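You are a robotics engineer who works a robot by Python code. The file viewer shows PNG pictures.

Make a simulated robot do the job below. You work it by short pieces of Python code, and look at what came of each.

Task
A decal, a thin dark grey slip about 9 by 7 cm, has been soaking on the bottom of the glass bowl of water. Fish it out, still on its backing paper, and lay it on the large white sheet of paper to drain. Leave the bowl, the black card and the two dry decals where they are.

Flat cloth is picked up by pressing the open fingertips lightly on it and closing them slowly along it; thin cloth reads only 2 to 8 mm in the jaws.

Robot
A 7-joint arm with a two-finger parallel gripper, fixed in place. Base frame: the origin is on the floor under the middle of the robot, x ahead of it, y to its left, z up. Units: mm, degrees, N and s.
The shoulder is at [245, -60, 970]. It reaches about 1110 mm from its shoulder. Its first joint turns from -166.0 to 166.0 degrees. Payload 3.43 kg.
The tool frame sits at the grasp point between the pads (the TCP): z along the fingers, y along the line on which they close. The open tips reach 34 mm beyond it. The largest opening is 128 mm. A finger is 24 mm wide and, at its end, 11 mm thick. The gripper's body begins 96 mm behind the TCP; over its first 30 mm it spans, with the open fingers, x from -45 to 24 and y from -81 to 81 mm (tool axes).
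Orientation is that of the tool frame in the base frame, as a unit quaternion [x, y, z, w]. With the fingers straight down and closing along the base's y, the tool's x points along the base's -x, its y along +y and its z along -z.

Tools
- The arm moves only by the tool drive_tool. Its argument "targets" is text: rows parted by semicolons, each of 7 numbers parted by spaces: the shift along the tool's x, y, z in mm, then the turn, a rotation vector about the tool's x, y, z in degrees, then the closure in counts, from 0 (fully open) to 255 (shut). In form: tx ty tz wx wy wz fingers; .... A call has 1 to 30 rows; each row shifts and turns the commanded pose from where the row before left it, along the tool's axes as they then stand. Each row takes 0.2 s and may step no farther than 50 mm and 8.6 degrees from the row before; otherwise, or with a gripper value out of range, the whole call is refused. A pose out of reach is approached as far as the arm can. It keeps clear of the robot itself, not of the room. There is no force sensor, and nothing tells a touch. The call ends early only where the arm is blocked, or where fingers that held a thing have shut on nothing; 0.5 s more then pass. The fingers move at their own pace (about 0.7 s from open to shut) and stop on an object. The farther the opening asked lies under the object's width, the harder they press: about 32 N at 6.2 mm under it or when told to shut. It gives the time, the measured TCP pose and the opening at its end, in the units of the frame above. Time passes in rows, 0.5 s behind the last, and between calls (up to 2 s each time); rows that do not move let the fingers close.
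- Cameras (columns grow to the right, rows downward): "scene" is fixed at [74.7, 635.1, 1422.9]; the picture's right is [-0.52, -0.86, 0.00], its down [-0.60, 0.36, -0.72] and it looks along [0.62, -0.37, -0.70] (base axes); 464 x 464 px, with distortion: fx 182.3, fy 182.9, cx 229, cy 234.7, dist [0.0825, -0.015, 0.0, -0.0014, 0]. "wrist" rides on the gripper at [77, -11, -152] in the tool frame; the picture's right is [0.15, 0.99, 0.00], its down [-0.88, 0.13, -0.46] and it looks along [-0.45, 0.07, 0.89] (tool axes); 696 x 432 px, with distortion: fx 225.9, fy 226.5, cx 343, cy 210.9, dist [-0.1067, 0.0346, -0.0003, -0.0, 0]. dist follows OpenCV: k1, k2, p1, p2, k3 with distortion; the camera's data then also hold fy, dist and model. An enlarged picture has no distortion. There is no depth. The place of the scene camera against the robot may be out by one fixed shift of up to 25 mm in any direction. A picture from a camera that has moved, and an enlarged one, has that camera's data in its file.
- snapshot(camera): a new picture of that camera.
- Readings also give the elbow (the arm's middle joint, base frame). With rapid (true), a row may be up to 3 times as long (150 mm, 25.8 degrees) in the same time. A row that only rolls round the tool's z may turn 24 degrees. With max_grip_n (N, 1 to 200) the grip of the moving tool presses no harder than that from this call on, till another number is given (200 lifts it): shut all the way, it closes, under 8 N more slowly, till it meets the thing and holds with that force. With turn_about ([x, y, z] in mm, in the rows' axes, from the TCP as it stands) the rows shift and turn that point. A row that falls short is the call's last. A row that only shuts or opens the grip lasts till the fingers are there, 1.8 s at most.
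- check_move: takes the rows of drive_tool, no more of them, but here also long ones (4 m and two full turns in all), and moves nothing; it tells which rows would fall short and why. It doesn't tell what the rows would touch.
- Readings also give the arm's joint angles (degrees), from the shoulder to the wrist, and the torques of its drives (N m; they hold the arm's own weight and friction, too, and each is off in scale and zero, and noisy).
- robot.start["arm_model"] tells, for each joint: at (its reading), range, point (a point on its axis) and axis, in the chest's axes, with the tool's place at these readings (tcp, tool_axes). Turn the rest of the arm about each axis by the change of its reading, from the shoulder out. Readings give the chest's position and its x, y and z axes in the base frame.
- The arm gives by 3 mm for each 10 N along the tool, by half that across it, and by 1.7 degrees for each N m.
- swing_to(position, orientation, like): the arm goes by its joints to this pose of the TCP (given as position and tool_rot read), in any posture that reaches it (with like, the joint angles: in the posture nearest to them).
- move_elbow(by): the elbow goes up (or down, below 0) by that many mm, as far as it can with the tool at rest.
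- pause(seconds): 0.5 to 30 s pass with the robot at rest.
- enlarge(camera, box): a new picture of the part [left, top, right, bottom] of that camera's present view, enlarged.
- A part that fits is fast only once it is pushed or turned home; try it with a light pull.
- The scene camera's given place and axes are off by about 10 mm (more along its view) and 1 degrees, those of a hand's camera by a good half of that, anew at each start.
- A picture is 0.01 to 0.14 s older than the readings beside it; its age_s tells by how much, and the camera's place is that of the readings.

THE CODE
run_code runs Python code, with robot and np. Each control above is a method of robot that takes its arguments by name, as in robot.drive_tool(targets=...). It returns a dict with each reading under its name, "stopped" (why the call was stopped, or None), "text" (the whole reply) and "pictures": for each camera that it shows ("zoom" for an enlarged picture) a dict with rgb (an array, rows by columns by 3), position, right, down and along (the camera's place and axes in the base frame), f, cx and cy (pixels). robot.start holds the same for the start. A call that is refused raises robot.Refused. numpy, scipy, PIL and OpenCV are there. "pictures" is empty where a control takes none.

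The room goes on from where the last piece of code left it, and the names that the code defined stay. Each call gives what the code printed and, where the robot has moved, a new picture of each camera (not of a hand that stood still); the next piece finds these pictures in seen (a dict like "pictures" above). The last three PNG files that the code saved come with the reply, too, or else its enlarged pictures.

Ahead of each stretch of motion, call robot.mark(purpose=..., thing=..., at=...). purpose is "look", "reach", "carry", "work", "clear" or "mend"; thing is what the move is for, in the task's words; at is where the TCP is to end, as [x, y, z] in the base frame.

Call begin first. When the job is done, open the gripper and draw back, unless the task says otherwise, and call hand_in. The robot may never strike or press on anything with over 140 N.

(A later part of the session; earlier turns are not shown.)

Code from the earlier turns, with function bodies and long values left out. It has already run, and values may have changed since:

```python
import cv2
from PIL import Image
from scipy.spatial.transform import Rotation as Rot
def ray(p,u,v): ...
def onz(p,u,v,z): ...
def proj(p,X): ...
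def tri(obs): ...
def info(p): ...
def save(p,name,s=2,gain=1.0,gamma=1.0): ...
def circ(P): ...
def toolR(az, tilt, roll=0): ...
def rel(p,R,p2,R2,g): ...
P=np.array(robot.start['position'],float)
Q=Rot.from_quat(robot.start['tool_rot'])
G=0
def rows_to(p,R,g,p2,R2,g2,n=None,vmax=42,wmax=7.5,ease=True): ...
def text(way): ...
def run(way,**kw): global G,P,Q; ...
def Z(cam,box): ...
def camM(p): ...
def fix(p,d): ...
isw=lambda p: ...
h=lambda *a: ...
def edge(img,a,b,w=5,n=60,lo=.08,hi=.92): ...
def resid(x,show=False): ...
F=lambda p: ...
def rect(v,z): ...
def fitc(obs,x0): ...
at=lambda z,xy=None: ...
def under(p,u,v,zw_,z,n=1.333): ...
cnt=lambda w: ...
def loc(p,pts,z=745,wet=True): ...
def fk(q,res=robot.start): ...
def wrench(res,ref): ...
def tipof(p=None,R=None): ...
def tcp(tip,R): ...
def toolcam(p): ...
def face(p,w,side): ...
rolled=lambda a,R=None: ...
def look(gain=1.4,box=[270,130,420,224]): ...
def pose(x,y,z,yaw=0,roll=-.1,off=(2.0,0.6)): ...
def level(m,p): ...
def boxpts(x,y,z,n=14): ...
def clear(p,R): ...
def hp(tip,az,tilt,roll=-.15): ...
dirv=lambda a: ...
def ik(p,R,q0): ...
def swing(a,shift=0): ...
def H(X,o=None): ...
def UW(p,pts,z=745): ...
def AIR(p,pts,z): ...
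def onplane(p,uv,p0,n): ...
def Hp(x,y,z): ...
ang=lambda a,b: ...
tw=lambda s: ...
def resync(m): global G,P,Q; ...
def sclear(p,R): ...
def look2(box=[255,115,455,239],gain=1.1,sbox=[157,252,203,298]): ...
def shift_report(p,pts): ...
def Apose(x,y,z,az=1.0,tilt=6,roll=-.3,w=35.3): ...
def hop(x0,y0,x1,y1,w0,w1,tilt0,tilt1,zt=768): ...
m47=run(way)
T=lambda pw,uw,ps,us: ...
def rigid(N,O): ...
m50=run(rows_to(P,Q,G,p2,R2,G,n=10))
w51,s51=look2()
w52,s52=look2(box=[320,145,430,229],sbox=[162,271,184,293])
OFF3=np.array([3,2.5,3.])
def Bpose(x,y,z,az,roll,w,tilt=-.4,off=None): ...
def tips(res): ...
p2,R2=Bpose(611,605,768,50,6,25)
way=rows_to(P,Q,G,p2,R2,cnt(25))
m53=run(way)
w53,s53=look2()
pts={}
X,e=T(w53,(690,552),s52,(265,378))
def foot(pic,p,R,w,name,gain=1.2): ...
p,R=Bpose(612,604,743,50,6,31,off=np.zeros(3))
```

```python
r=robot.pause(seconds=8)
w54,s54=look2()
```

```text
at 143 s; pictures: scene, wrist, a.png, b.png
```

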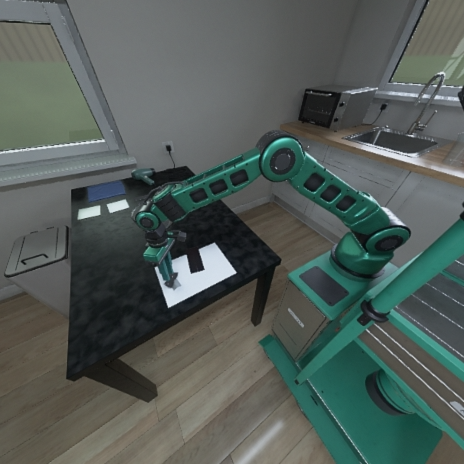

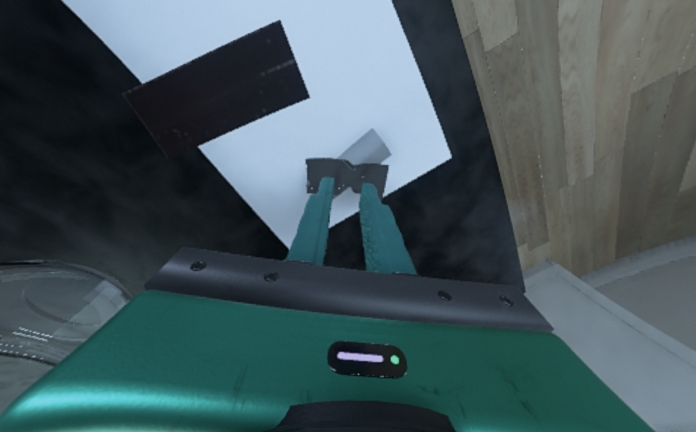

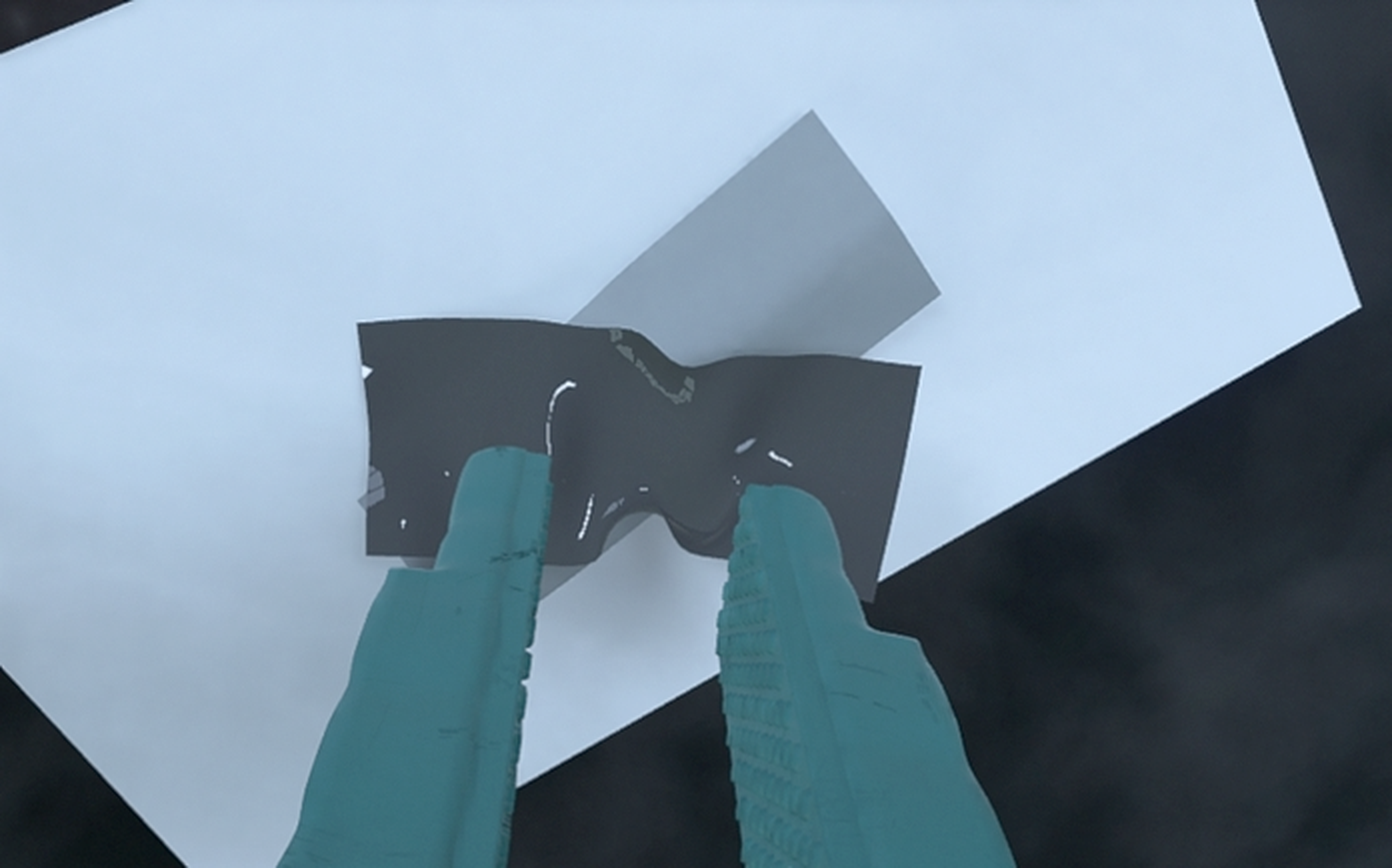

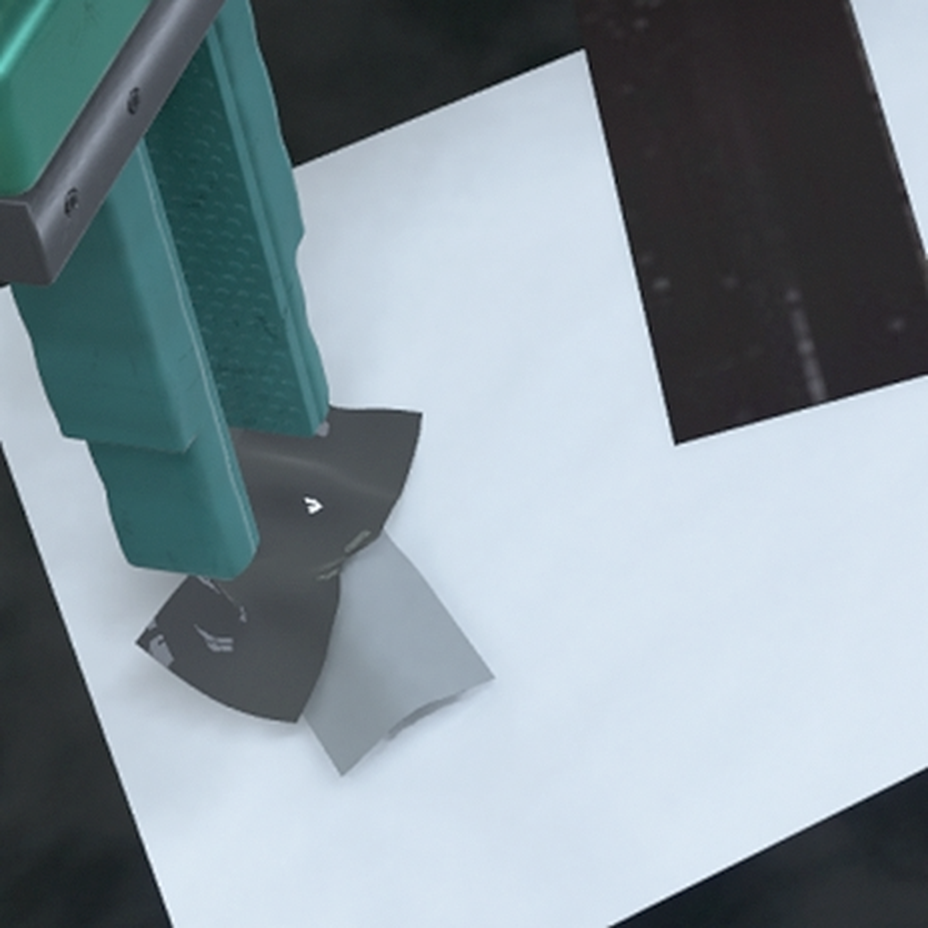

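```python
OFF3=np.array([2.2,2.5,2.5])
p1,R1=Bpose(613,602,762,54,5,35)
p2,R2=Bpose(613,602,743,54,5,35)
robot.mark(purpose='mend',thing='decal',at=list(map(float,p2)))
way=rows_to(P,Q,cnt(35),p1,R1,cnt(35),n=4,ease=False)+rows_to(p1,R1,cnt(35),p2,R2,cnt(35),n=8)
m55=run(way);tips(m55)
w55,s55=look2()
```

```text
clock: 146.1
position: [597.1, 612.8, 779.6]
tool_rot: [-0.455, 0.89, 0.038, -0.02]
gripper_width: 35.1
joint angles: [-58.3, 52.4, 6.9, 69.7, 2.2, 57.1, 6.4]
joint torques: [-1.5, -37.46, 1.71, -10.3, -0.12, -0.09, 0.31]
elbow: [444.0, 271.0, 1216.2]
joints allow a turn about the tool's z of: [220.0, -240.0]
chest position: [258.4, -0.5, 966.4]
chest axes: [[0.9999, 0.0, -0.0138], [0.0, 1.0, -0.0001], [0.0138, 0.0001, 0.9999]]
cmd [599.2 616.4 781.4] err [-2.1 -3.6 -1.8] rot err [ 0.08 -0.33 -0.15]
A [576.1 627.9 747.7] B [613.3 601.  743.7]
at 146 s; pictures: scene, wrist, a.png, b.png
```

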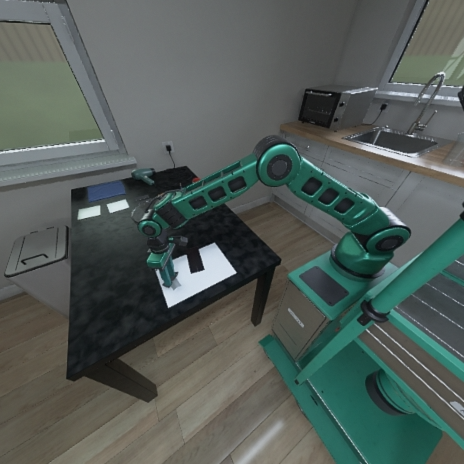

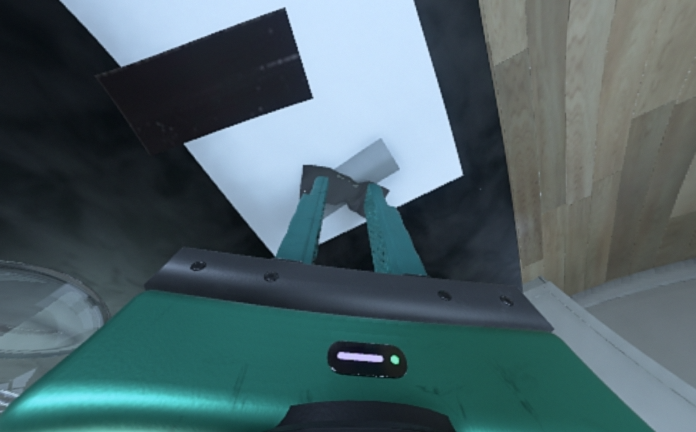

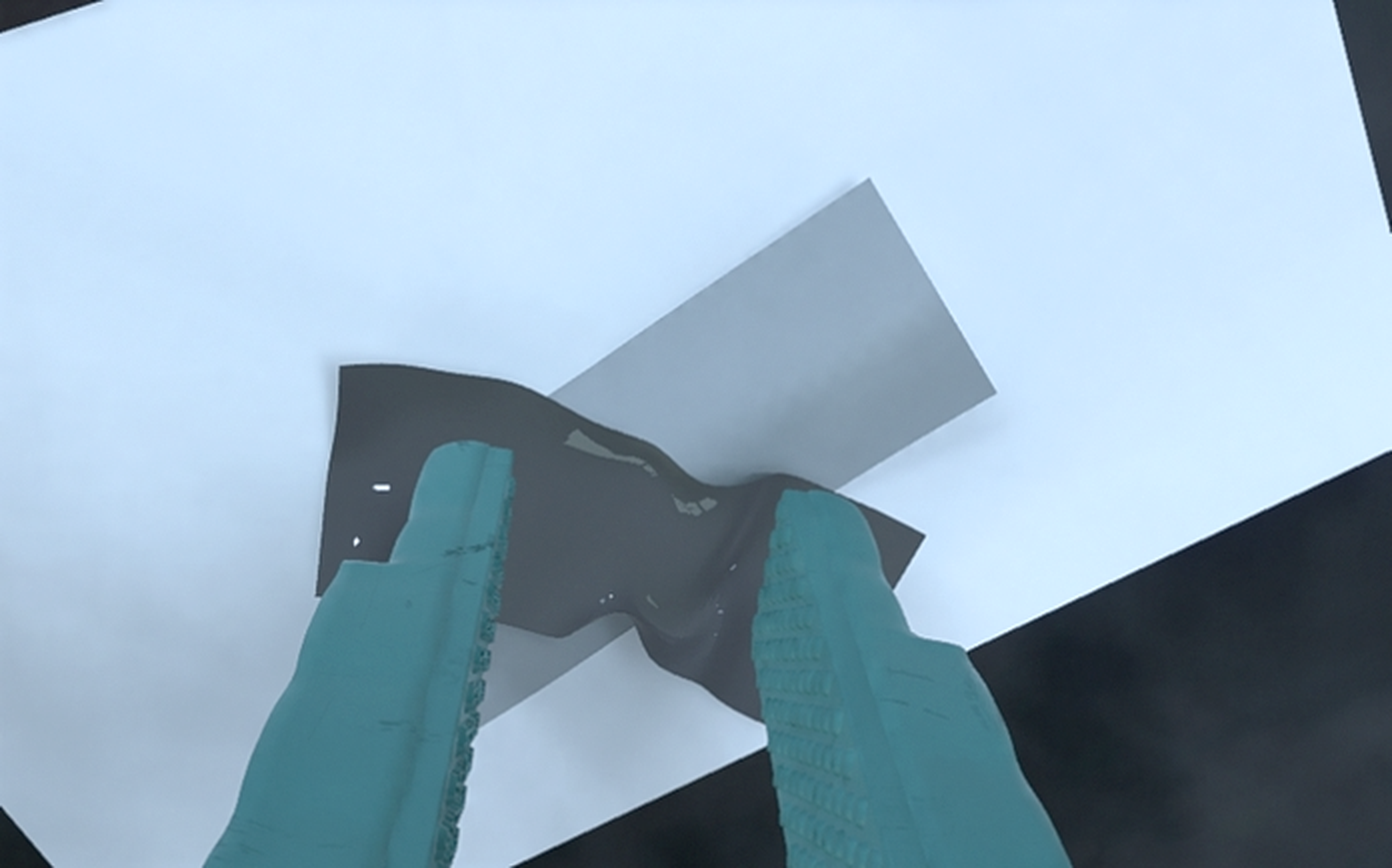

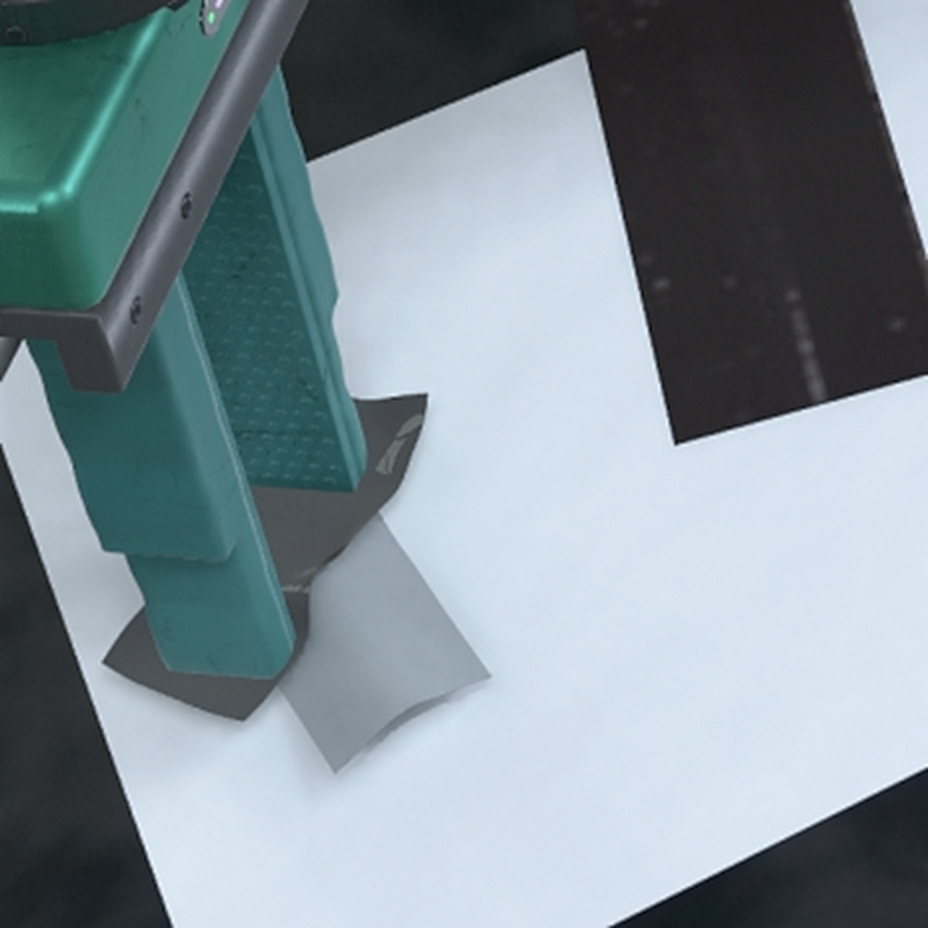

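```python
for n,uw,us in [('NL',(926,535),(244,720)),('FL',(340,366),(428,394)),('bNL',(870,178),(491,677)),('bNR',(997,392),(336,772))]:
    X,e=T(w55,uw,s55,us); pts[n]=X; print(n,X.round(1),np.round(e,1))
print('NR',AIR(s55,[(102,662)],745).round(1),'FR',AIR(w55,[(315,597)],745).round(1))
print('b edges',AIR(w55,[(550,396),(482,724),(635,628)],740).round(1))
print('film edges',AIR(w55,[(500,380),(560,637),(630,613),(710,485)],746).round(1))
```

```text
NL [558.7 632.1 748.6] [1.3 1.3]
FL [615.1 574.5 747.1] [1.2 1.2]
bNL [546.2 586.7 743.6] [1.2 1.2]
bNR [542.  620.3 743.5] [1.2 1.2]
NR [[589.6 653.6 745. ]] FR [[634.9 599.3 745. ]]
b edges [[594.1 591.6 740. ]
 [626.6 630.2 740. ]
 [599.9 627.5 740. ]]
film edges [[598.1 585.  746. ]
 [608.8 620.7 746. ]
 [598.7 622.3 746. ]
 [580.7 610.9 746. ]]
at 146 s; pictures: none, as the robot has not moved
```

```python
Fc=np.array([[558.7,632],[587.5,653.5],[615,574.5],[635,599.3]]);Bc=np.array([[547,586.6],[543,620.3],[634,597],[629.5,630.7]])
R_,t_=rigid(Fc,Bc);ang=np.degrees(np.arctan2(R_[1,0],R_[0,0]));b0=np.array([613,602.]);b1=R_@b0+t_
print(ang,b1,R_@np.array([576,629])+t_,(Fc@R_.T+t_-Bc).round(1))
def turnway(b0,b1,az0,az1,z0,z1,r0,r1,w,n):
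    way=[]
    for i in range(1,n+1):
        t=i/n;s=t*t*(3-2*t)
        b=b0+(b1-b0)*s
        p,R=Bpose(b[0],b[1],z0+(z1-z0)*s,az0+(az1-az0)*s,r0+(r1-r0)*s,w);way.append((p,R,cnt(w)))
    return way
bm=b0+(b1-b0)/3
way=turnway(b0,bm,54,54+ang/3,743,742.5,5,5,35,8)
robot.mark(purpose='mend',thing='decal',at=list(map(float,way[-1][0])))
m56=run(way);tips(m56)
w56,s56=look2()
```

```text
53.89554245832627 [606.95704841 612.36356995] [563.33996826 598.37963921] [[ 3.7 -0.4]
 [ 7.3  1.8]
 [-3.6  0.8]
 [-7.4 -2.2]]
clock: 148.1
position: [590.5, 612.4, 779.4]
tool_rot: [-0.587, 0.809, 0.034, -0.025]
gripper_width: 35.1
joint angles: [-60.2, 52.7, 2.6, 68.9, -3.8, 59.0, -6.8]
joint torques: [-0.5, -37.57, 0.56, -10.13, -0.28, -0.02, 0.22]
elbow: [435.1, 276.5, 1211.8]
joints allow a turn about the tool's z of: [240.0, -220.0]
chest position: [258.3, -0.6, 966.4]
chest axes: [[0.9999, 0.0, -0.0137], [0.0, 1.0, -0.0001], [0.0137, 0.0001, 0.9999]]
cmd [594.3 614.4 780.9] err [-3.8 -2.  -1.5] rot err [ 0.16 -0.37  0.04]
A [565.9 620.4 747.5] B [609.6 606.1 743.6]
at 148 s; pictures: scene, wrist, a.png, b.png
```

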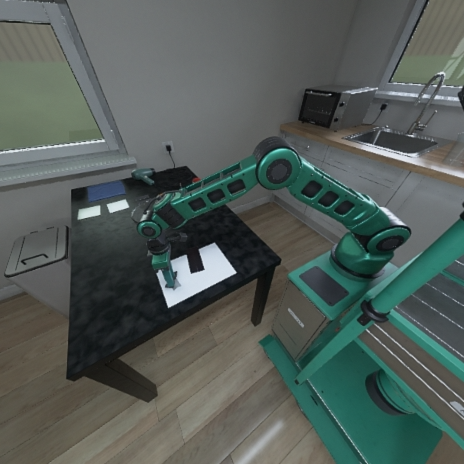

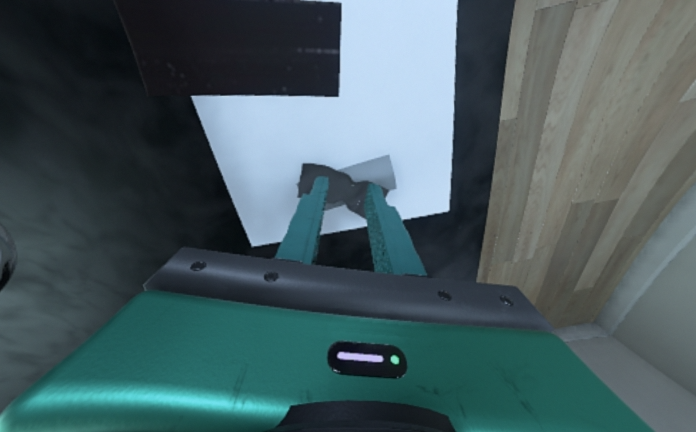

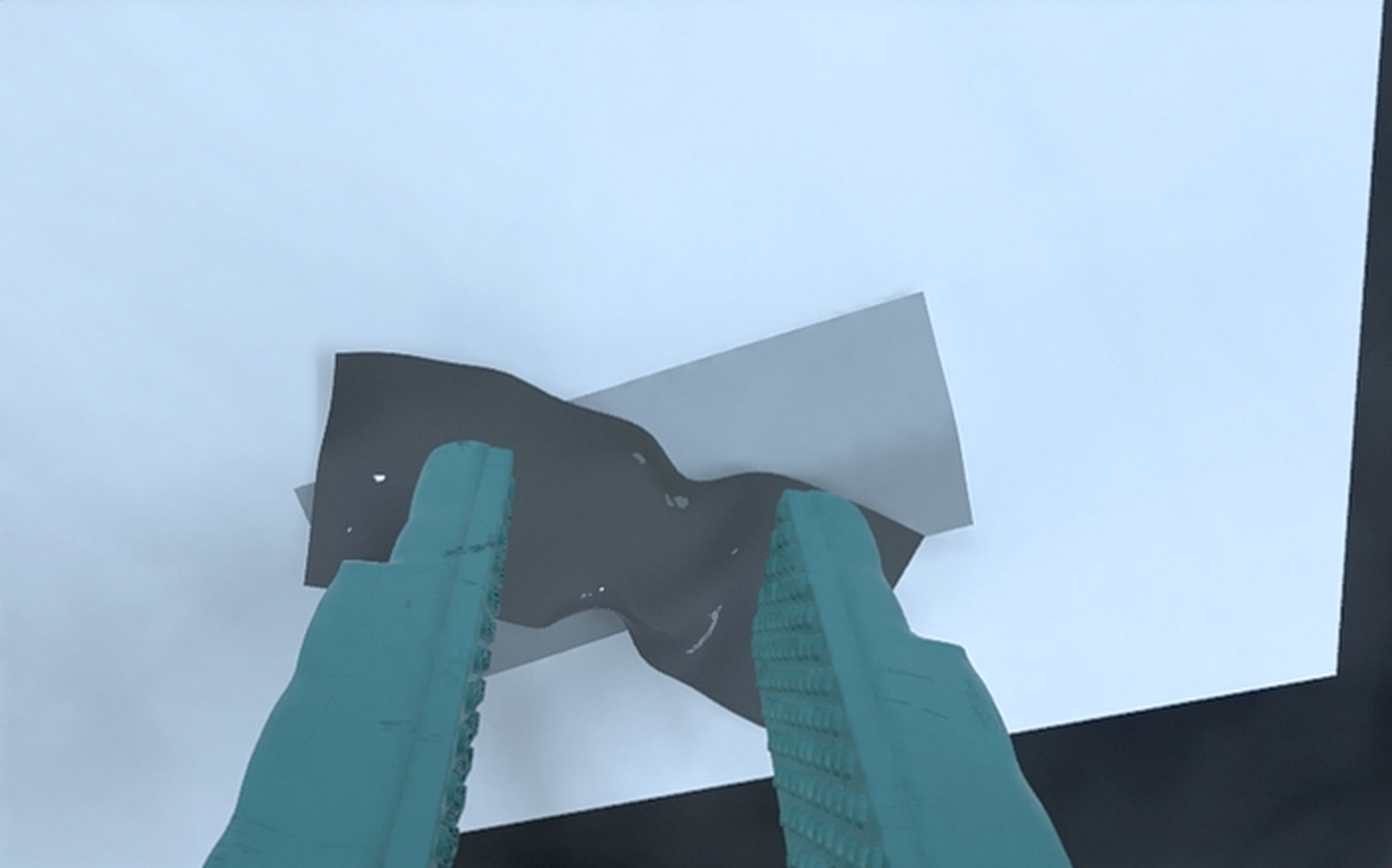

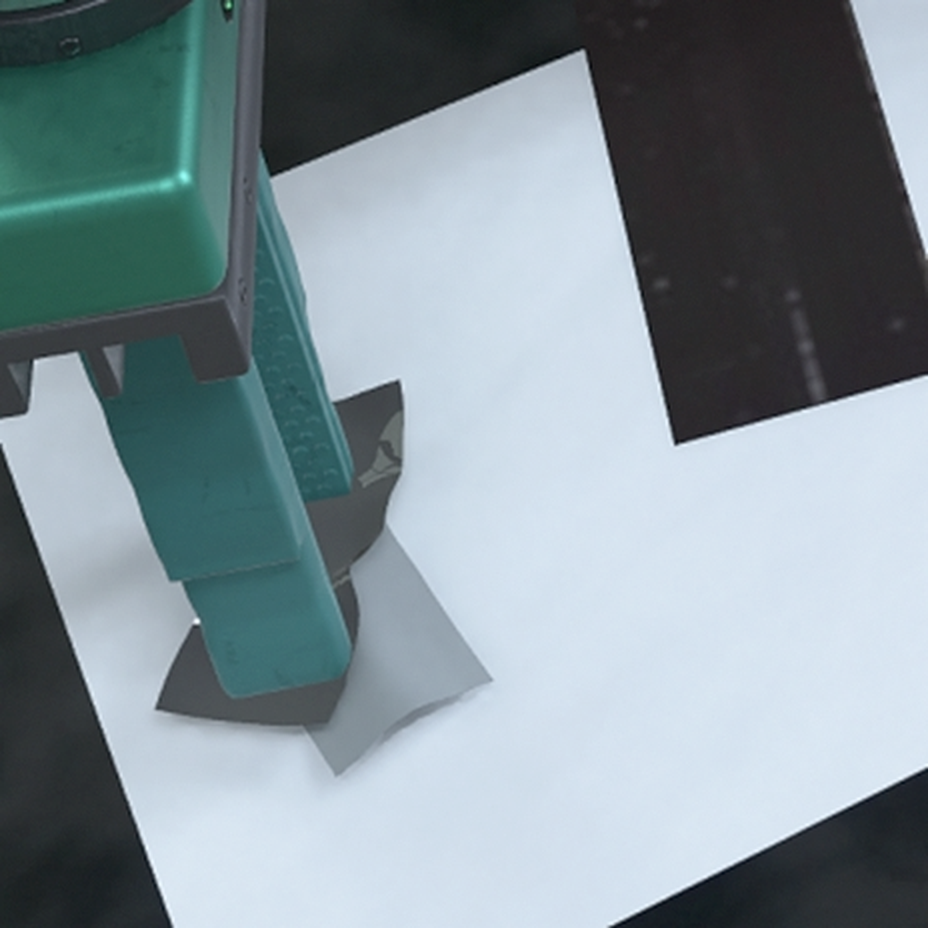

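```python
bn=b0+(b1-b0)*.87+np.array([0,.5])
az1=54+ang*.87
way=turnway(bm,bn,54+ang/3,az1,742.5,742.5,5,5,35,12)
robot.mark(purpose='mend',thing='decal',at=list(map(float,way[-1][0])))
m57=run(way);tips(m57)
w57,s57=look2()
```

```text
clock: 151.6
position: [588.0, 607.7, 777.5]
tool_rot: [0.77, -0.637, -0.022, 0.034]
gripper_width: 35.1
joint angles: [-63.6, 53.5, -4.8, 67.3, -13.6, 61.6, -28.2]
joint torques: [0.06, -37.31, -0.09, -10.03, -0.25, -0.1, 0.23]
elbow: [420.2, 289.2, 1207.1]
joints allow a turn about the tool's z of: [270.0, -190.0]
chest position: [258.3, -0.6, 966.5]
chest axes: [[0.9999, 0.0, -0.0137], [0.0, 1.0, -0.0001], [0.0137, 0.0001, 0.9999]]
cmd [590.3 610.5 780.9] err [-2.3 -2.8 -3.4] rot err [0.39 0.13 0.11]
A [562.8 602.6 745.5] B [607.9 611.2 741.8]
at 152 s; pictures: scene, wrist, a.png, b.png
```

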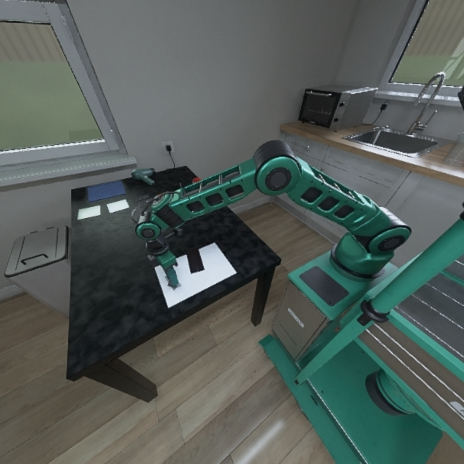

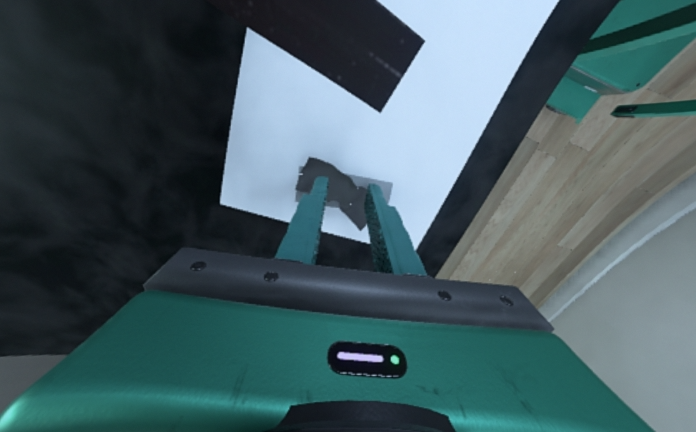

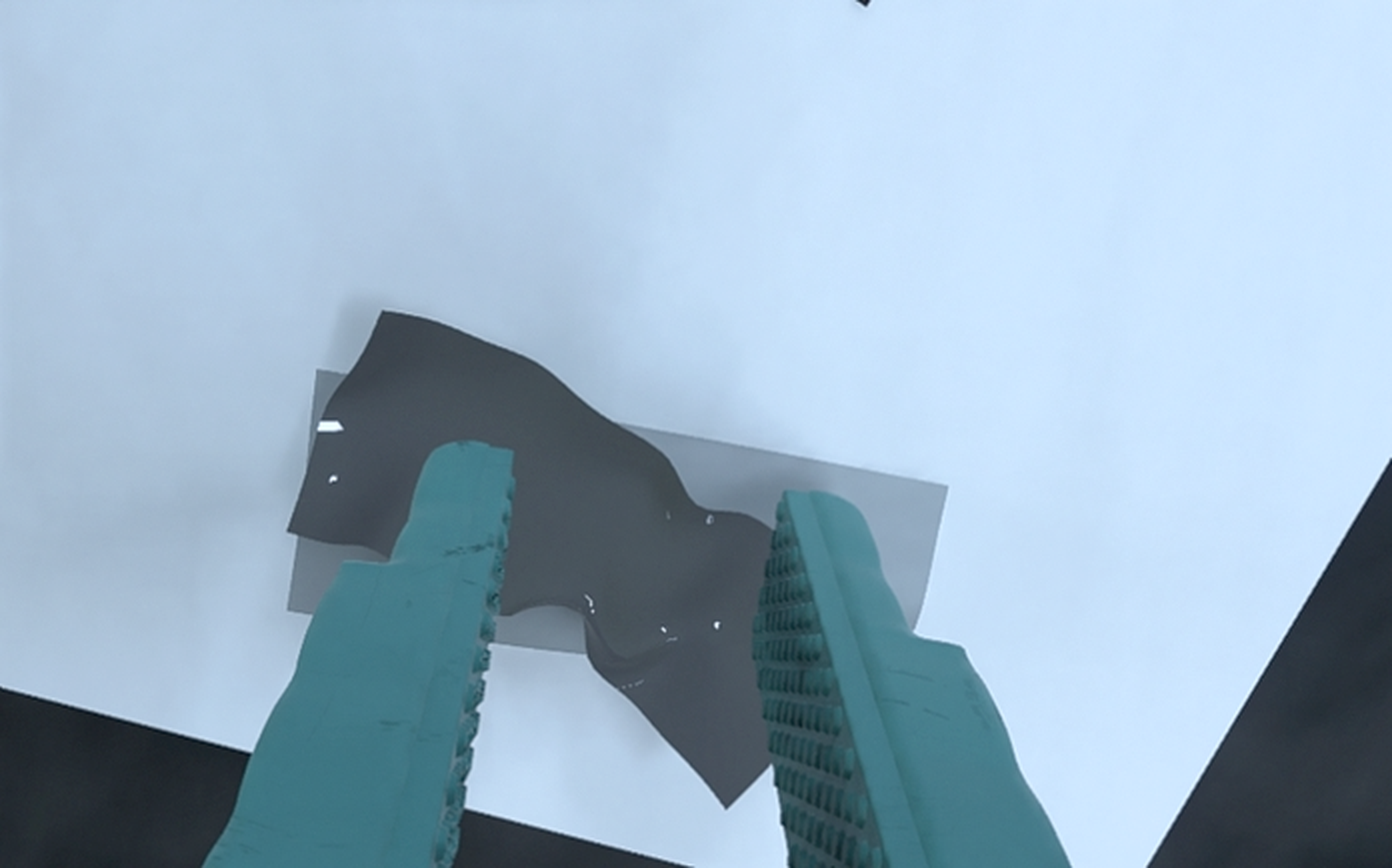

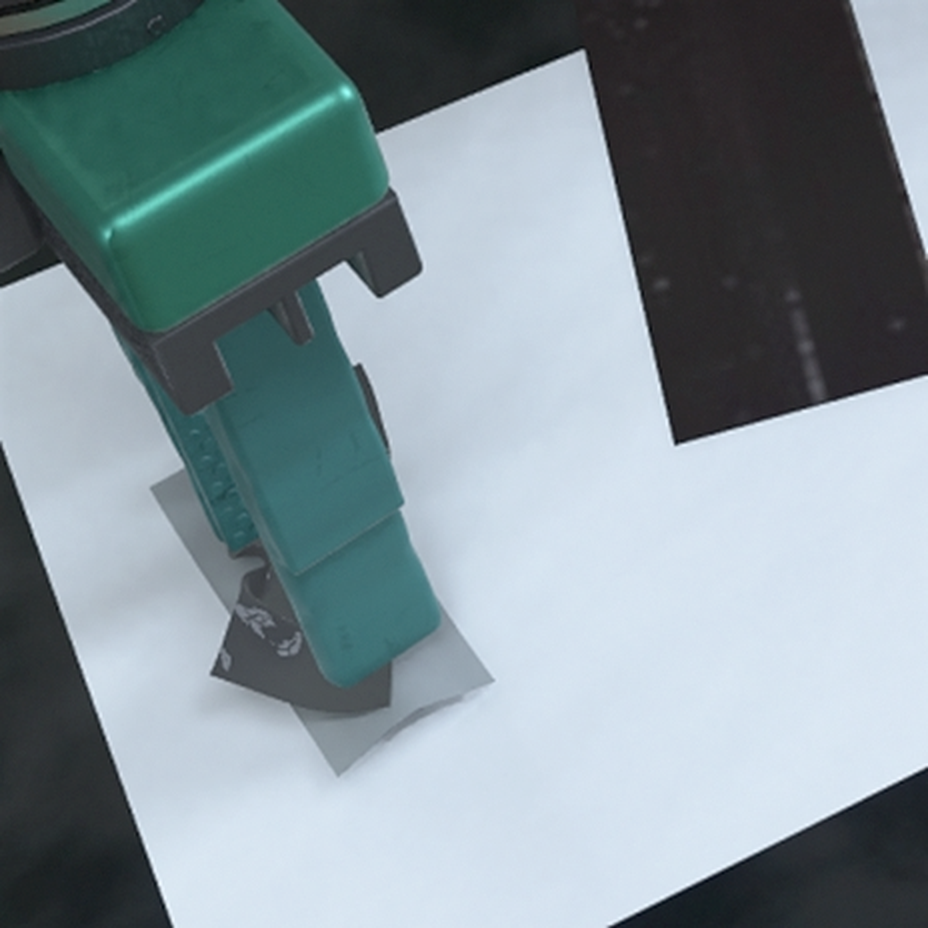

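```python
for n,uw,us in [('NR',(727,808),(210,675)),('FL',(383,310),(361,364)),('bNL',(948,486),(495,681)),('bFR',(288,610),(149,488)),('fold near',(590,660),(244,578))]:
    X,e=T(w57,uw,s57,us); pts[n]=X; print(n,X.round(1),np.round(e,1))
print('NL',AIR(s57,[(390,706)],748).round(1),'FR',AIR(w57,[(287,532)],749).round(1),'bFL',AIR(w57,[(316,370)],740).round(1),'bNR',AIR(s57,[(339,776)],740).round(1))
```

```text
NR [564.7 634.9 759.5] [0.8 0.8]
FL [627.3 584.8 750.9] [0.6 0.6]
bNL [547.  586.8 741.3] [0.5 0.5]
bFR [629.  632.7 739.3] [0.9 0.9]
fold near [588.4 622.3 751.5] [0.9 0.9]
NL [[548.1 607.4 748. ]] FR [[631.3 616.4 749. ]] bFL [[633.1 597.1 740. ]] bNR [[543.9 621.1 740. ]]
at 152 s; pictures: none, as the robot has not moved
```

```python
print(Rot.from_quat(m57['tool_rot']).as_matrix().round(3), Q.as_matrix().round(3))
Fc=np.array([[548,607.4],[564.7,636],[627.3,584.8],[631.3,616.4]]);Bc=np.array([[547,586.8],[543.9,621.1],[633.1,597.1],[629,632.7]])
R_,t_=rigid(Fc,Bc);ang2=np.degrees(np.arctan2(R_[1,0],R_[0,0]));b2=R_@bn+t_
print(ang2,bn,b2,(Fc@R_.T+t_-Bc).round(1))
def Bpose(x,y,z,az,roll,w,tilt=0,off=None):
    R=hp(np.zeros(3),az,tilt,roll)[1]
    return np.array([x,y,z])+(OFF3 if off is None else off)-R.apply([0,-(w/2+5.5),34]),R
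p1,R1=Bpose(*bn,740.8,az1,9,35)
b2=b2+np.array([1.5,0])
way=rows_to(P,Q,G,p1,R1,G,n=3)+turnway(bn,b2,az1,az1+22,740.8,740.8,9,9,35,10)
robot.mark(purpose='mend',thing='decal',at=list(map(float,way[-1][0])))
m58=run(way);tips(m58)
w58,s58=look2()
```

```text
[[ 0.188 -0.979 -0.077]
 [-0.982 -0.186 -0.024]
 [ 0.009  0.08  -0.997]] [[ 0.19  -0.978 -0.084]
 [-0.982 -0.188 -0.023]
 [ 0.007  0.087 -0.996]]
23.595313082687547 [607.74263212 611.51630585] [601.77382785 615.73182236] [[ 1.7  1.2]
 [ 8.6 -0.2]
 [-2.7  2. ]
 [-7.6 -3.1]]
clock: 154.7
position: [586.3, 604.3, 779.0]
tool_rot: [0.876, -0.477, -0.035, 0.063]
gripper_width: 35.1
joint angles: [-63.1, 56.4, -7.1, 61.7, -23.7, 67.4, -42.6]
joint torques: [-0.15, -36.88, -0.73, -9.33, -0.22, 0.0, 0.17]
elbow: [432.6, 295.9, 1188.6]
joints allow a turn about the tool's z of: [300.0, -180.0]
chest position: [258.3, -0.6, 966.5]
chest axes: [[0.9999, 0.0, -0.0137], [0.0, 1.0, 0.0], [0.0137, 0.0, 0.9999]]
cmd [590.9 608.8 780.5] err [-4.6 -4.5 -1.5] rot err [ 0.74 -0.07  0.02]
A [563.  589.3 748.7] B [601.3 614.1 742. ]
at 155 s; pictures: scene, wrist, a.png, b.png
```

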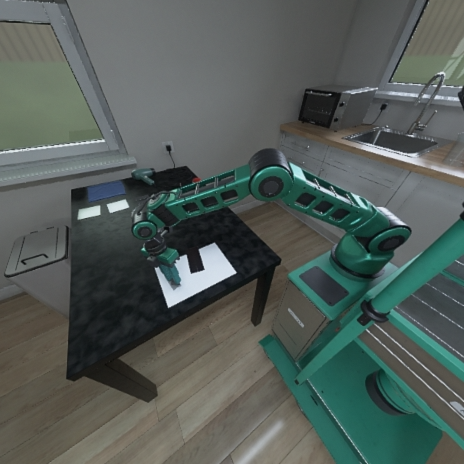

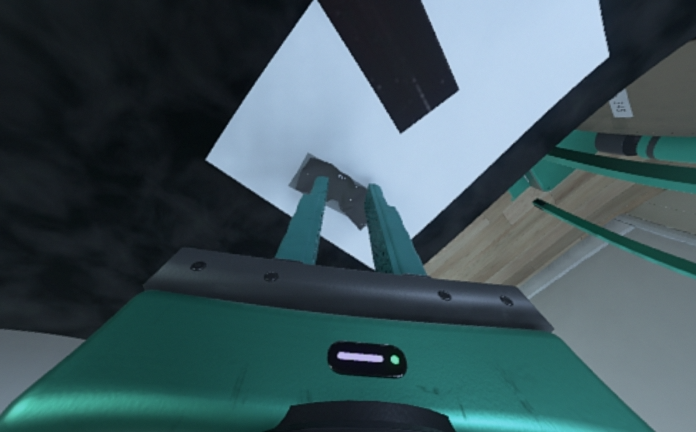

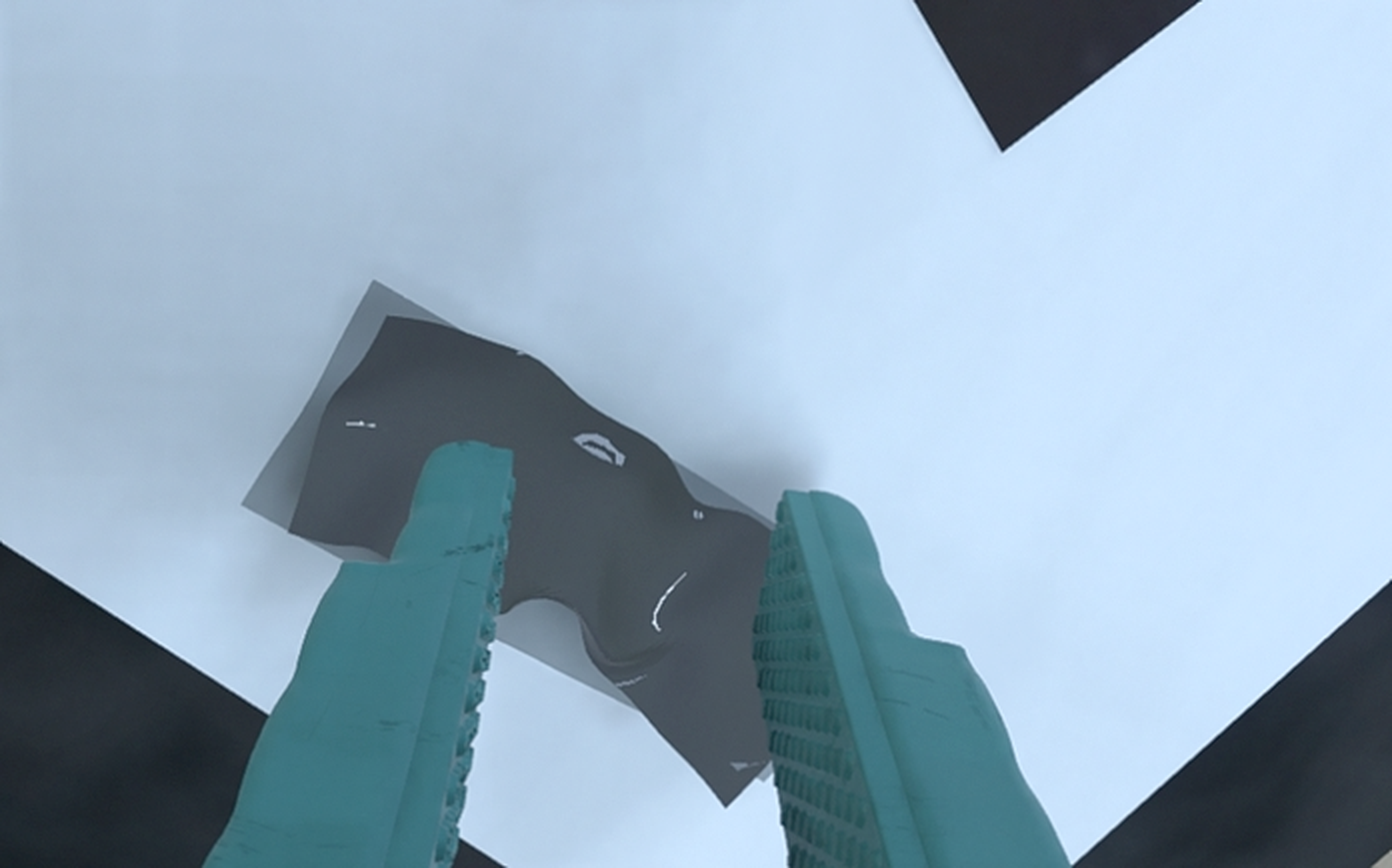

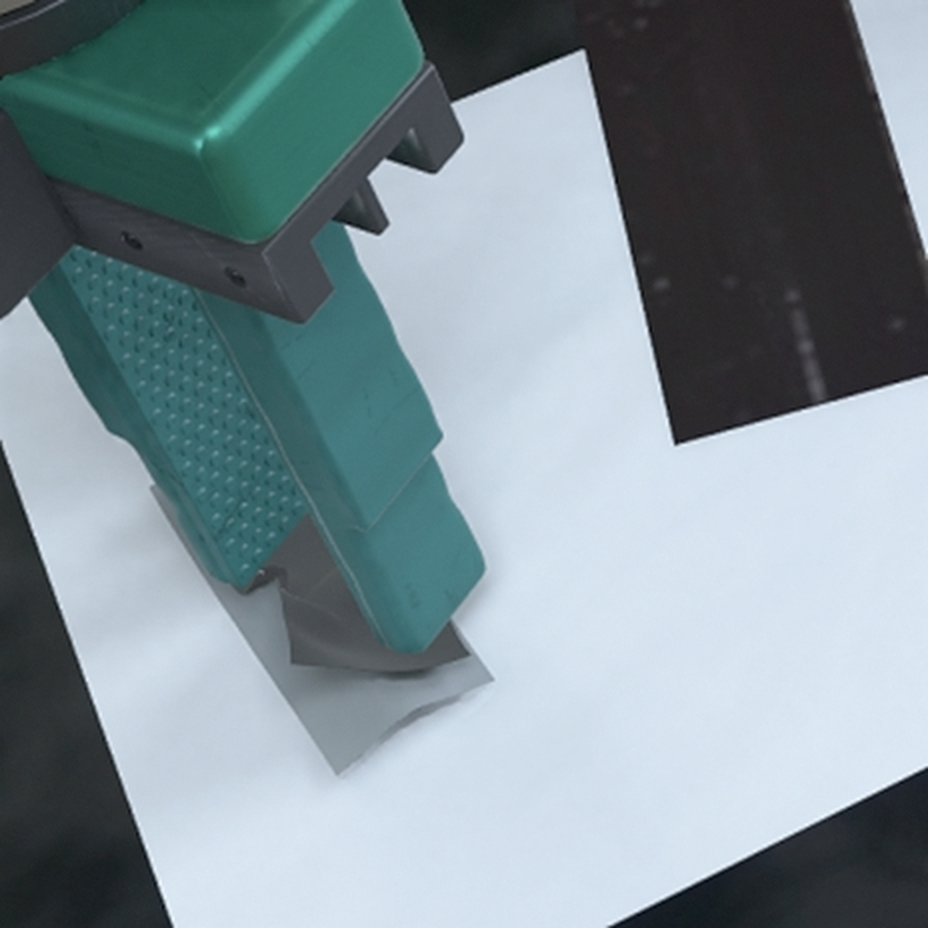

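```python
p1,R1=Bpose(*b2,754,az1+22,9,35)
p2,R2=Bpose(*b2,772,az1+22,9,35)
p3,R3=Bpose(614,613,782,97,0,35)
way=rows_to(P,Q,G,p1,R1,G,n=7,ease=False)+rows_to(p1,R1,G,p2,R2,G,n=5,ease=False)+rows_to(p2,R2,G,p3,R3,G,n=6)
robot.mark(purpose='mend',thing='decal',at=list(map(float,way[-1][0])))
m59=run(way);tips(m59)
w59,s59=look2()
```

```text
clock: 158.5
position: [590.7, 607.7, 817.0]
tool_rot: [0.749, -0.662, -0.001, -0.005]
gripper_width: 35.1
joint angles: [-66.9, 49.3, -8.2, 70.1, -10.7, 59.5, -26.1]
joint torques: [-0.8, -36.45, -1.0, -10.32, 0.02, -0.2, 0.25]
elbow: [396.7, 282.4, 1235.5]
joints allow a turn about the tool's z of: [260.0, -190.0]
chest position: [258.3, -0.6, 966.5]
chest axes: [[0.9999, 0.0, -0.0137], [0.0, 1.0, 0.0], [0.0137, 0.0, 0.9999]]
cmd [593.4 612.7 818.5] err [-2.7 -5.  -1.5] rot err [ 0.35 -0.47 -0.06]
A [568.  605.2 782.9] B [613.7 610.8 783.1]
at 159 s; pictures: scene, wrist, a.png, b.png
```

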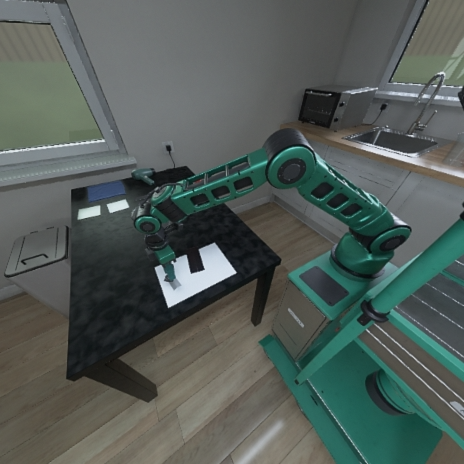

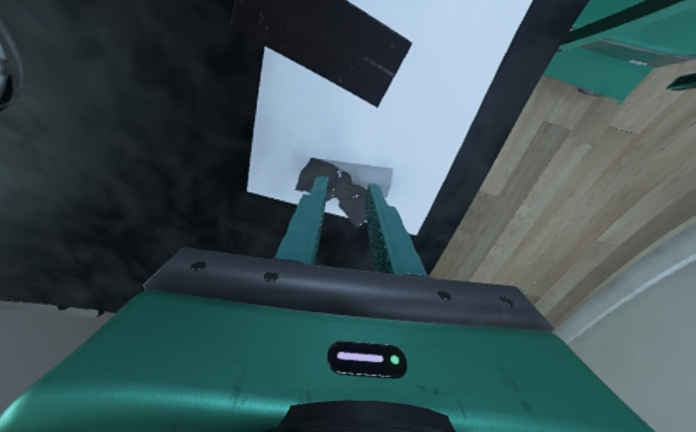

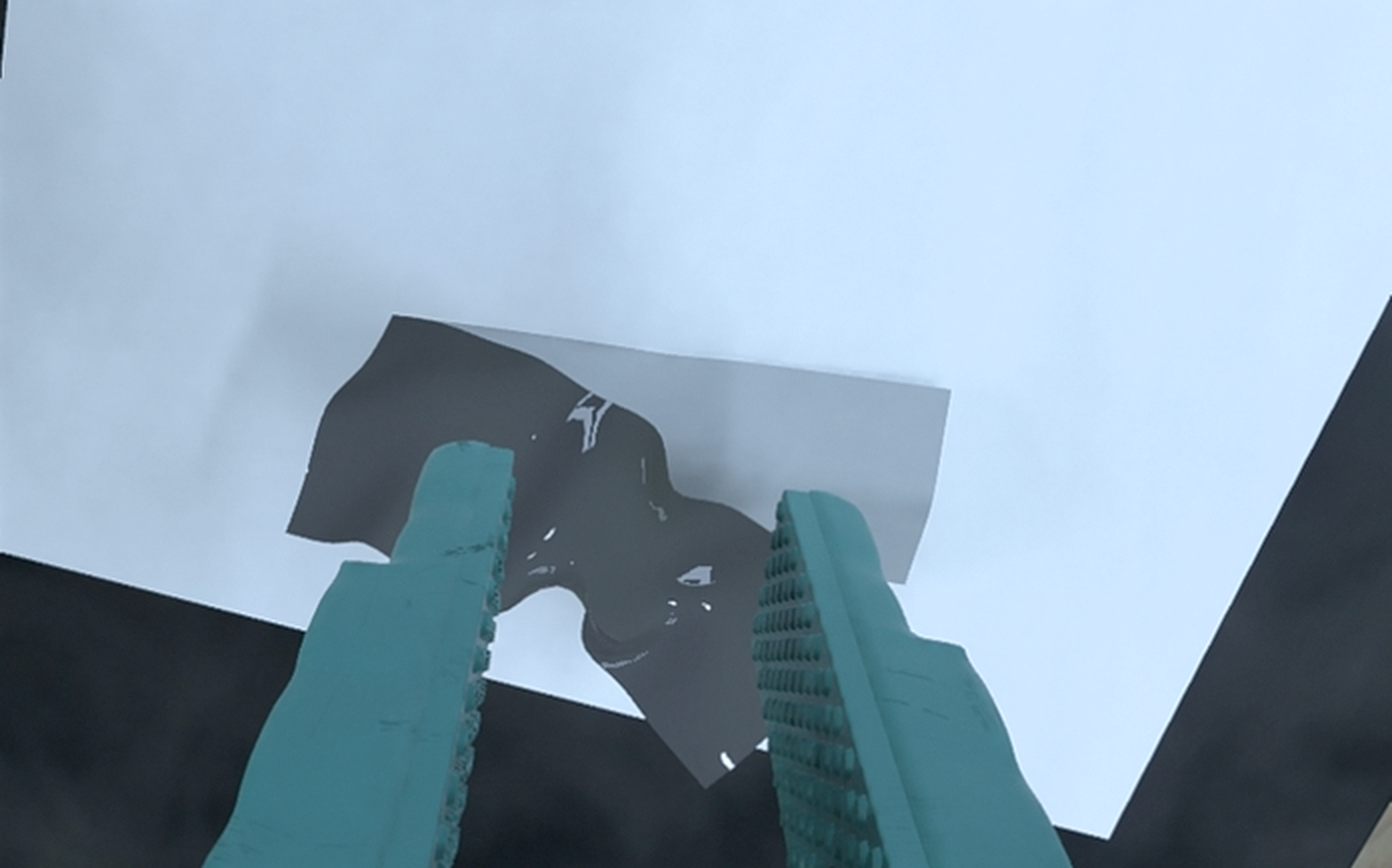

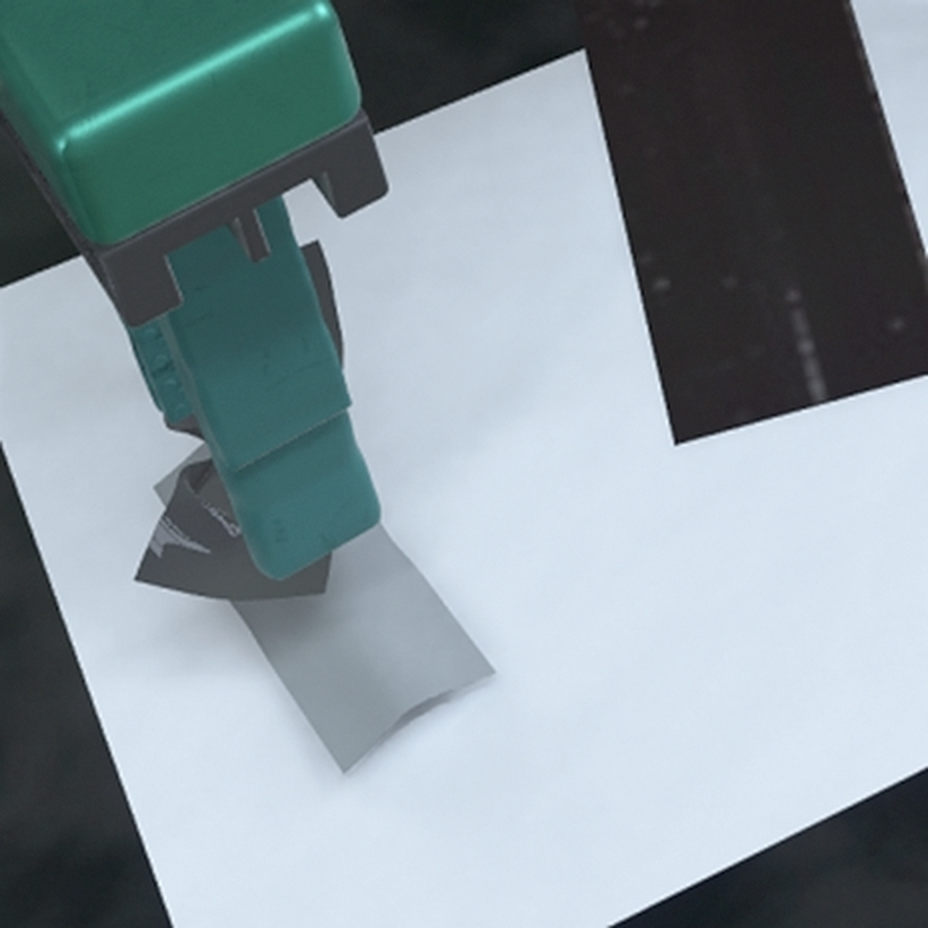

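```python
w60,s60=look2()
```

```text
at 159 s; pictures: a.png, b.png
```

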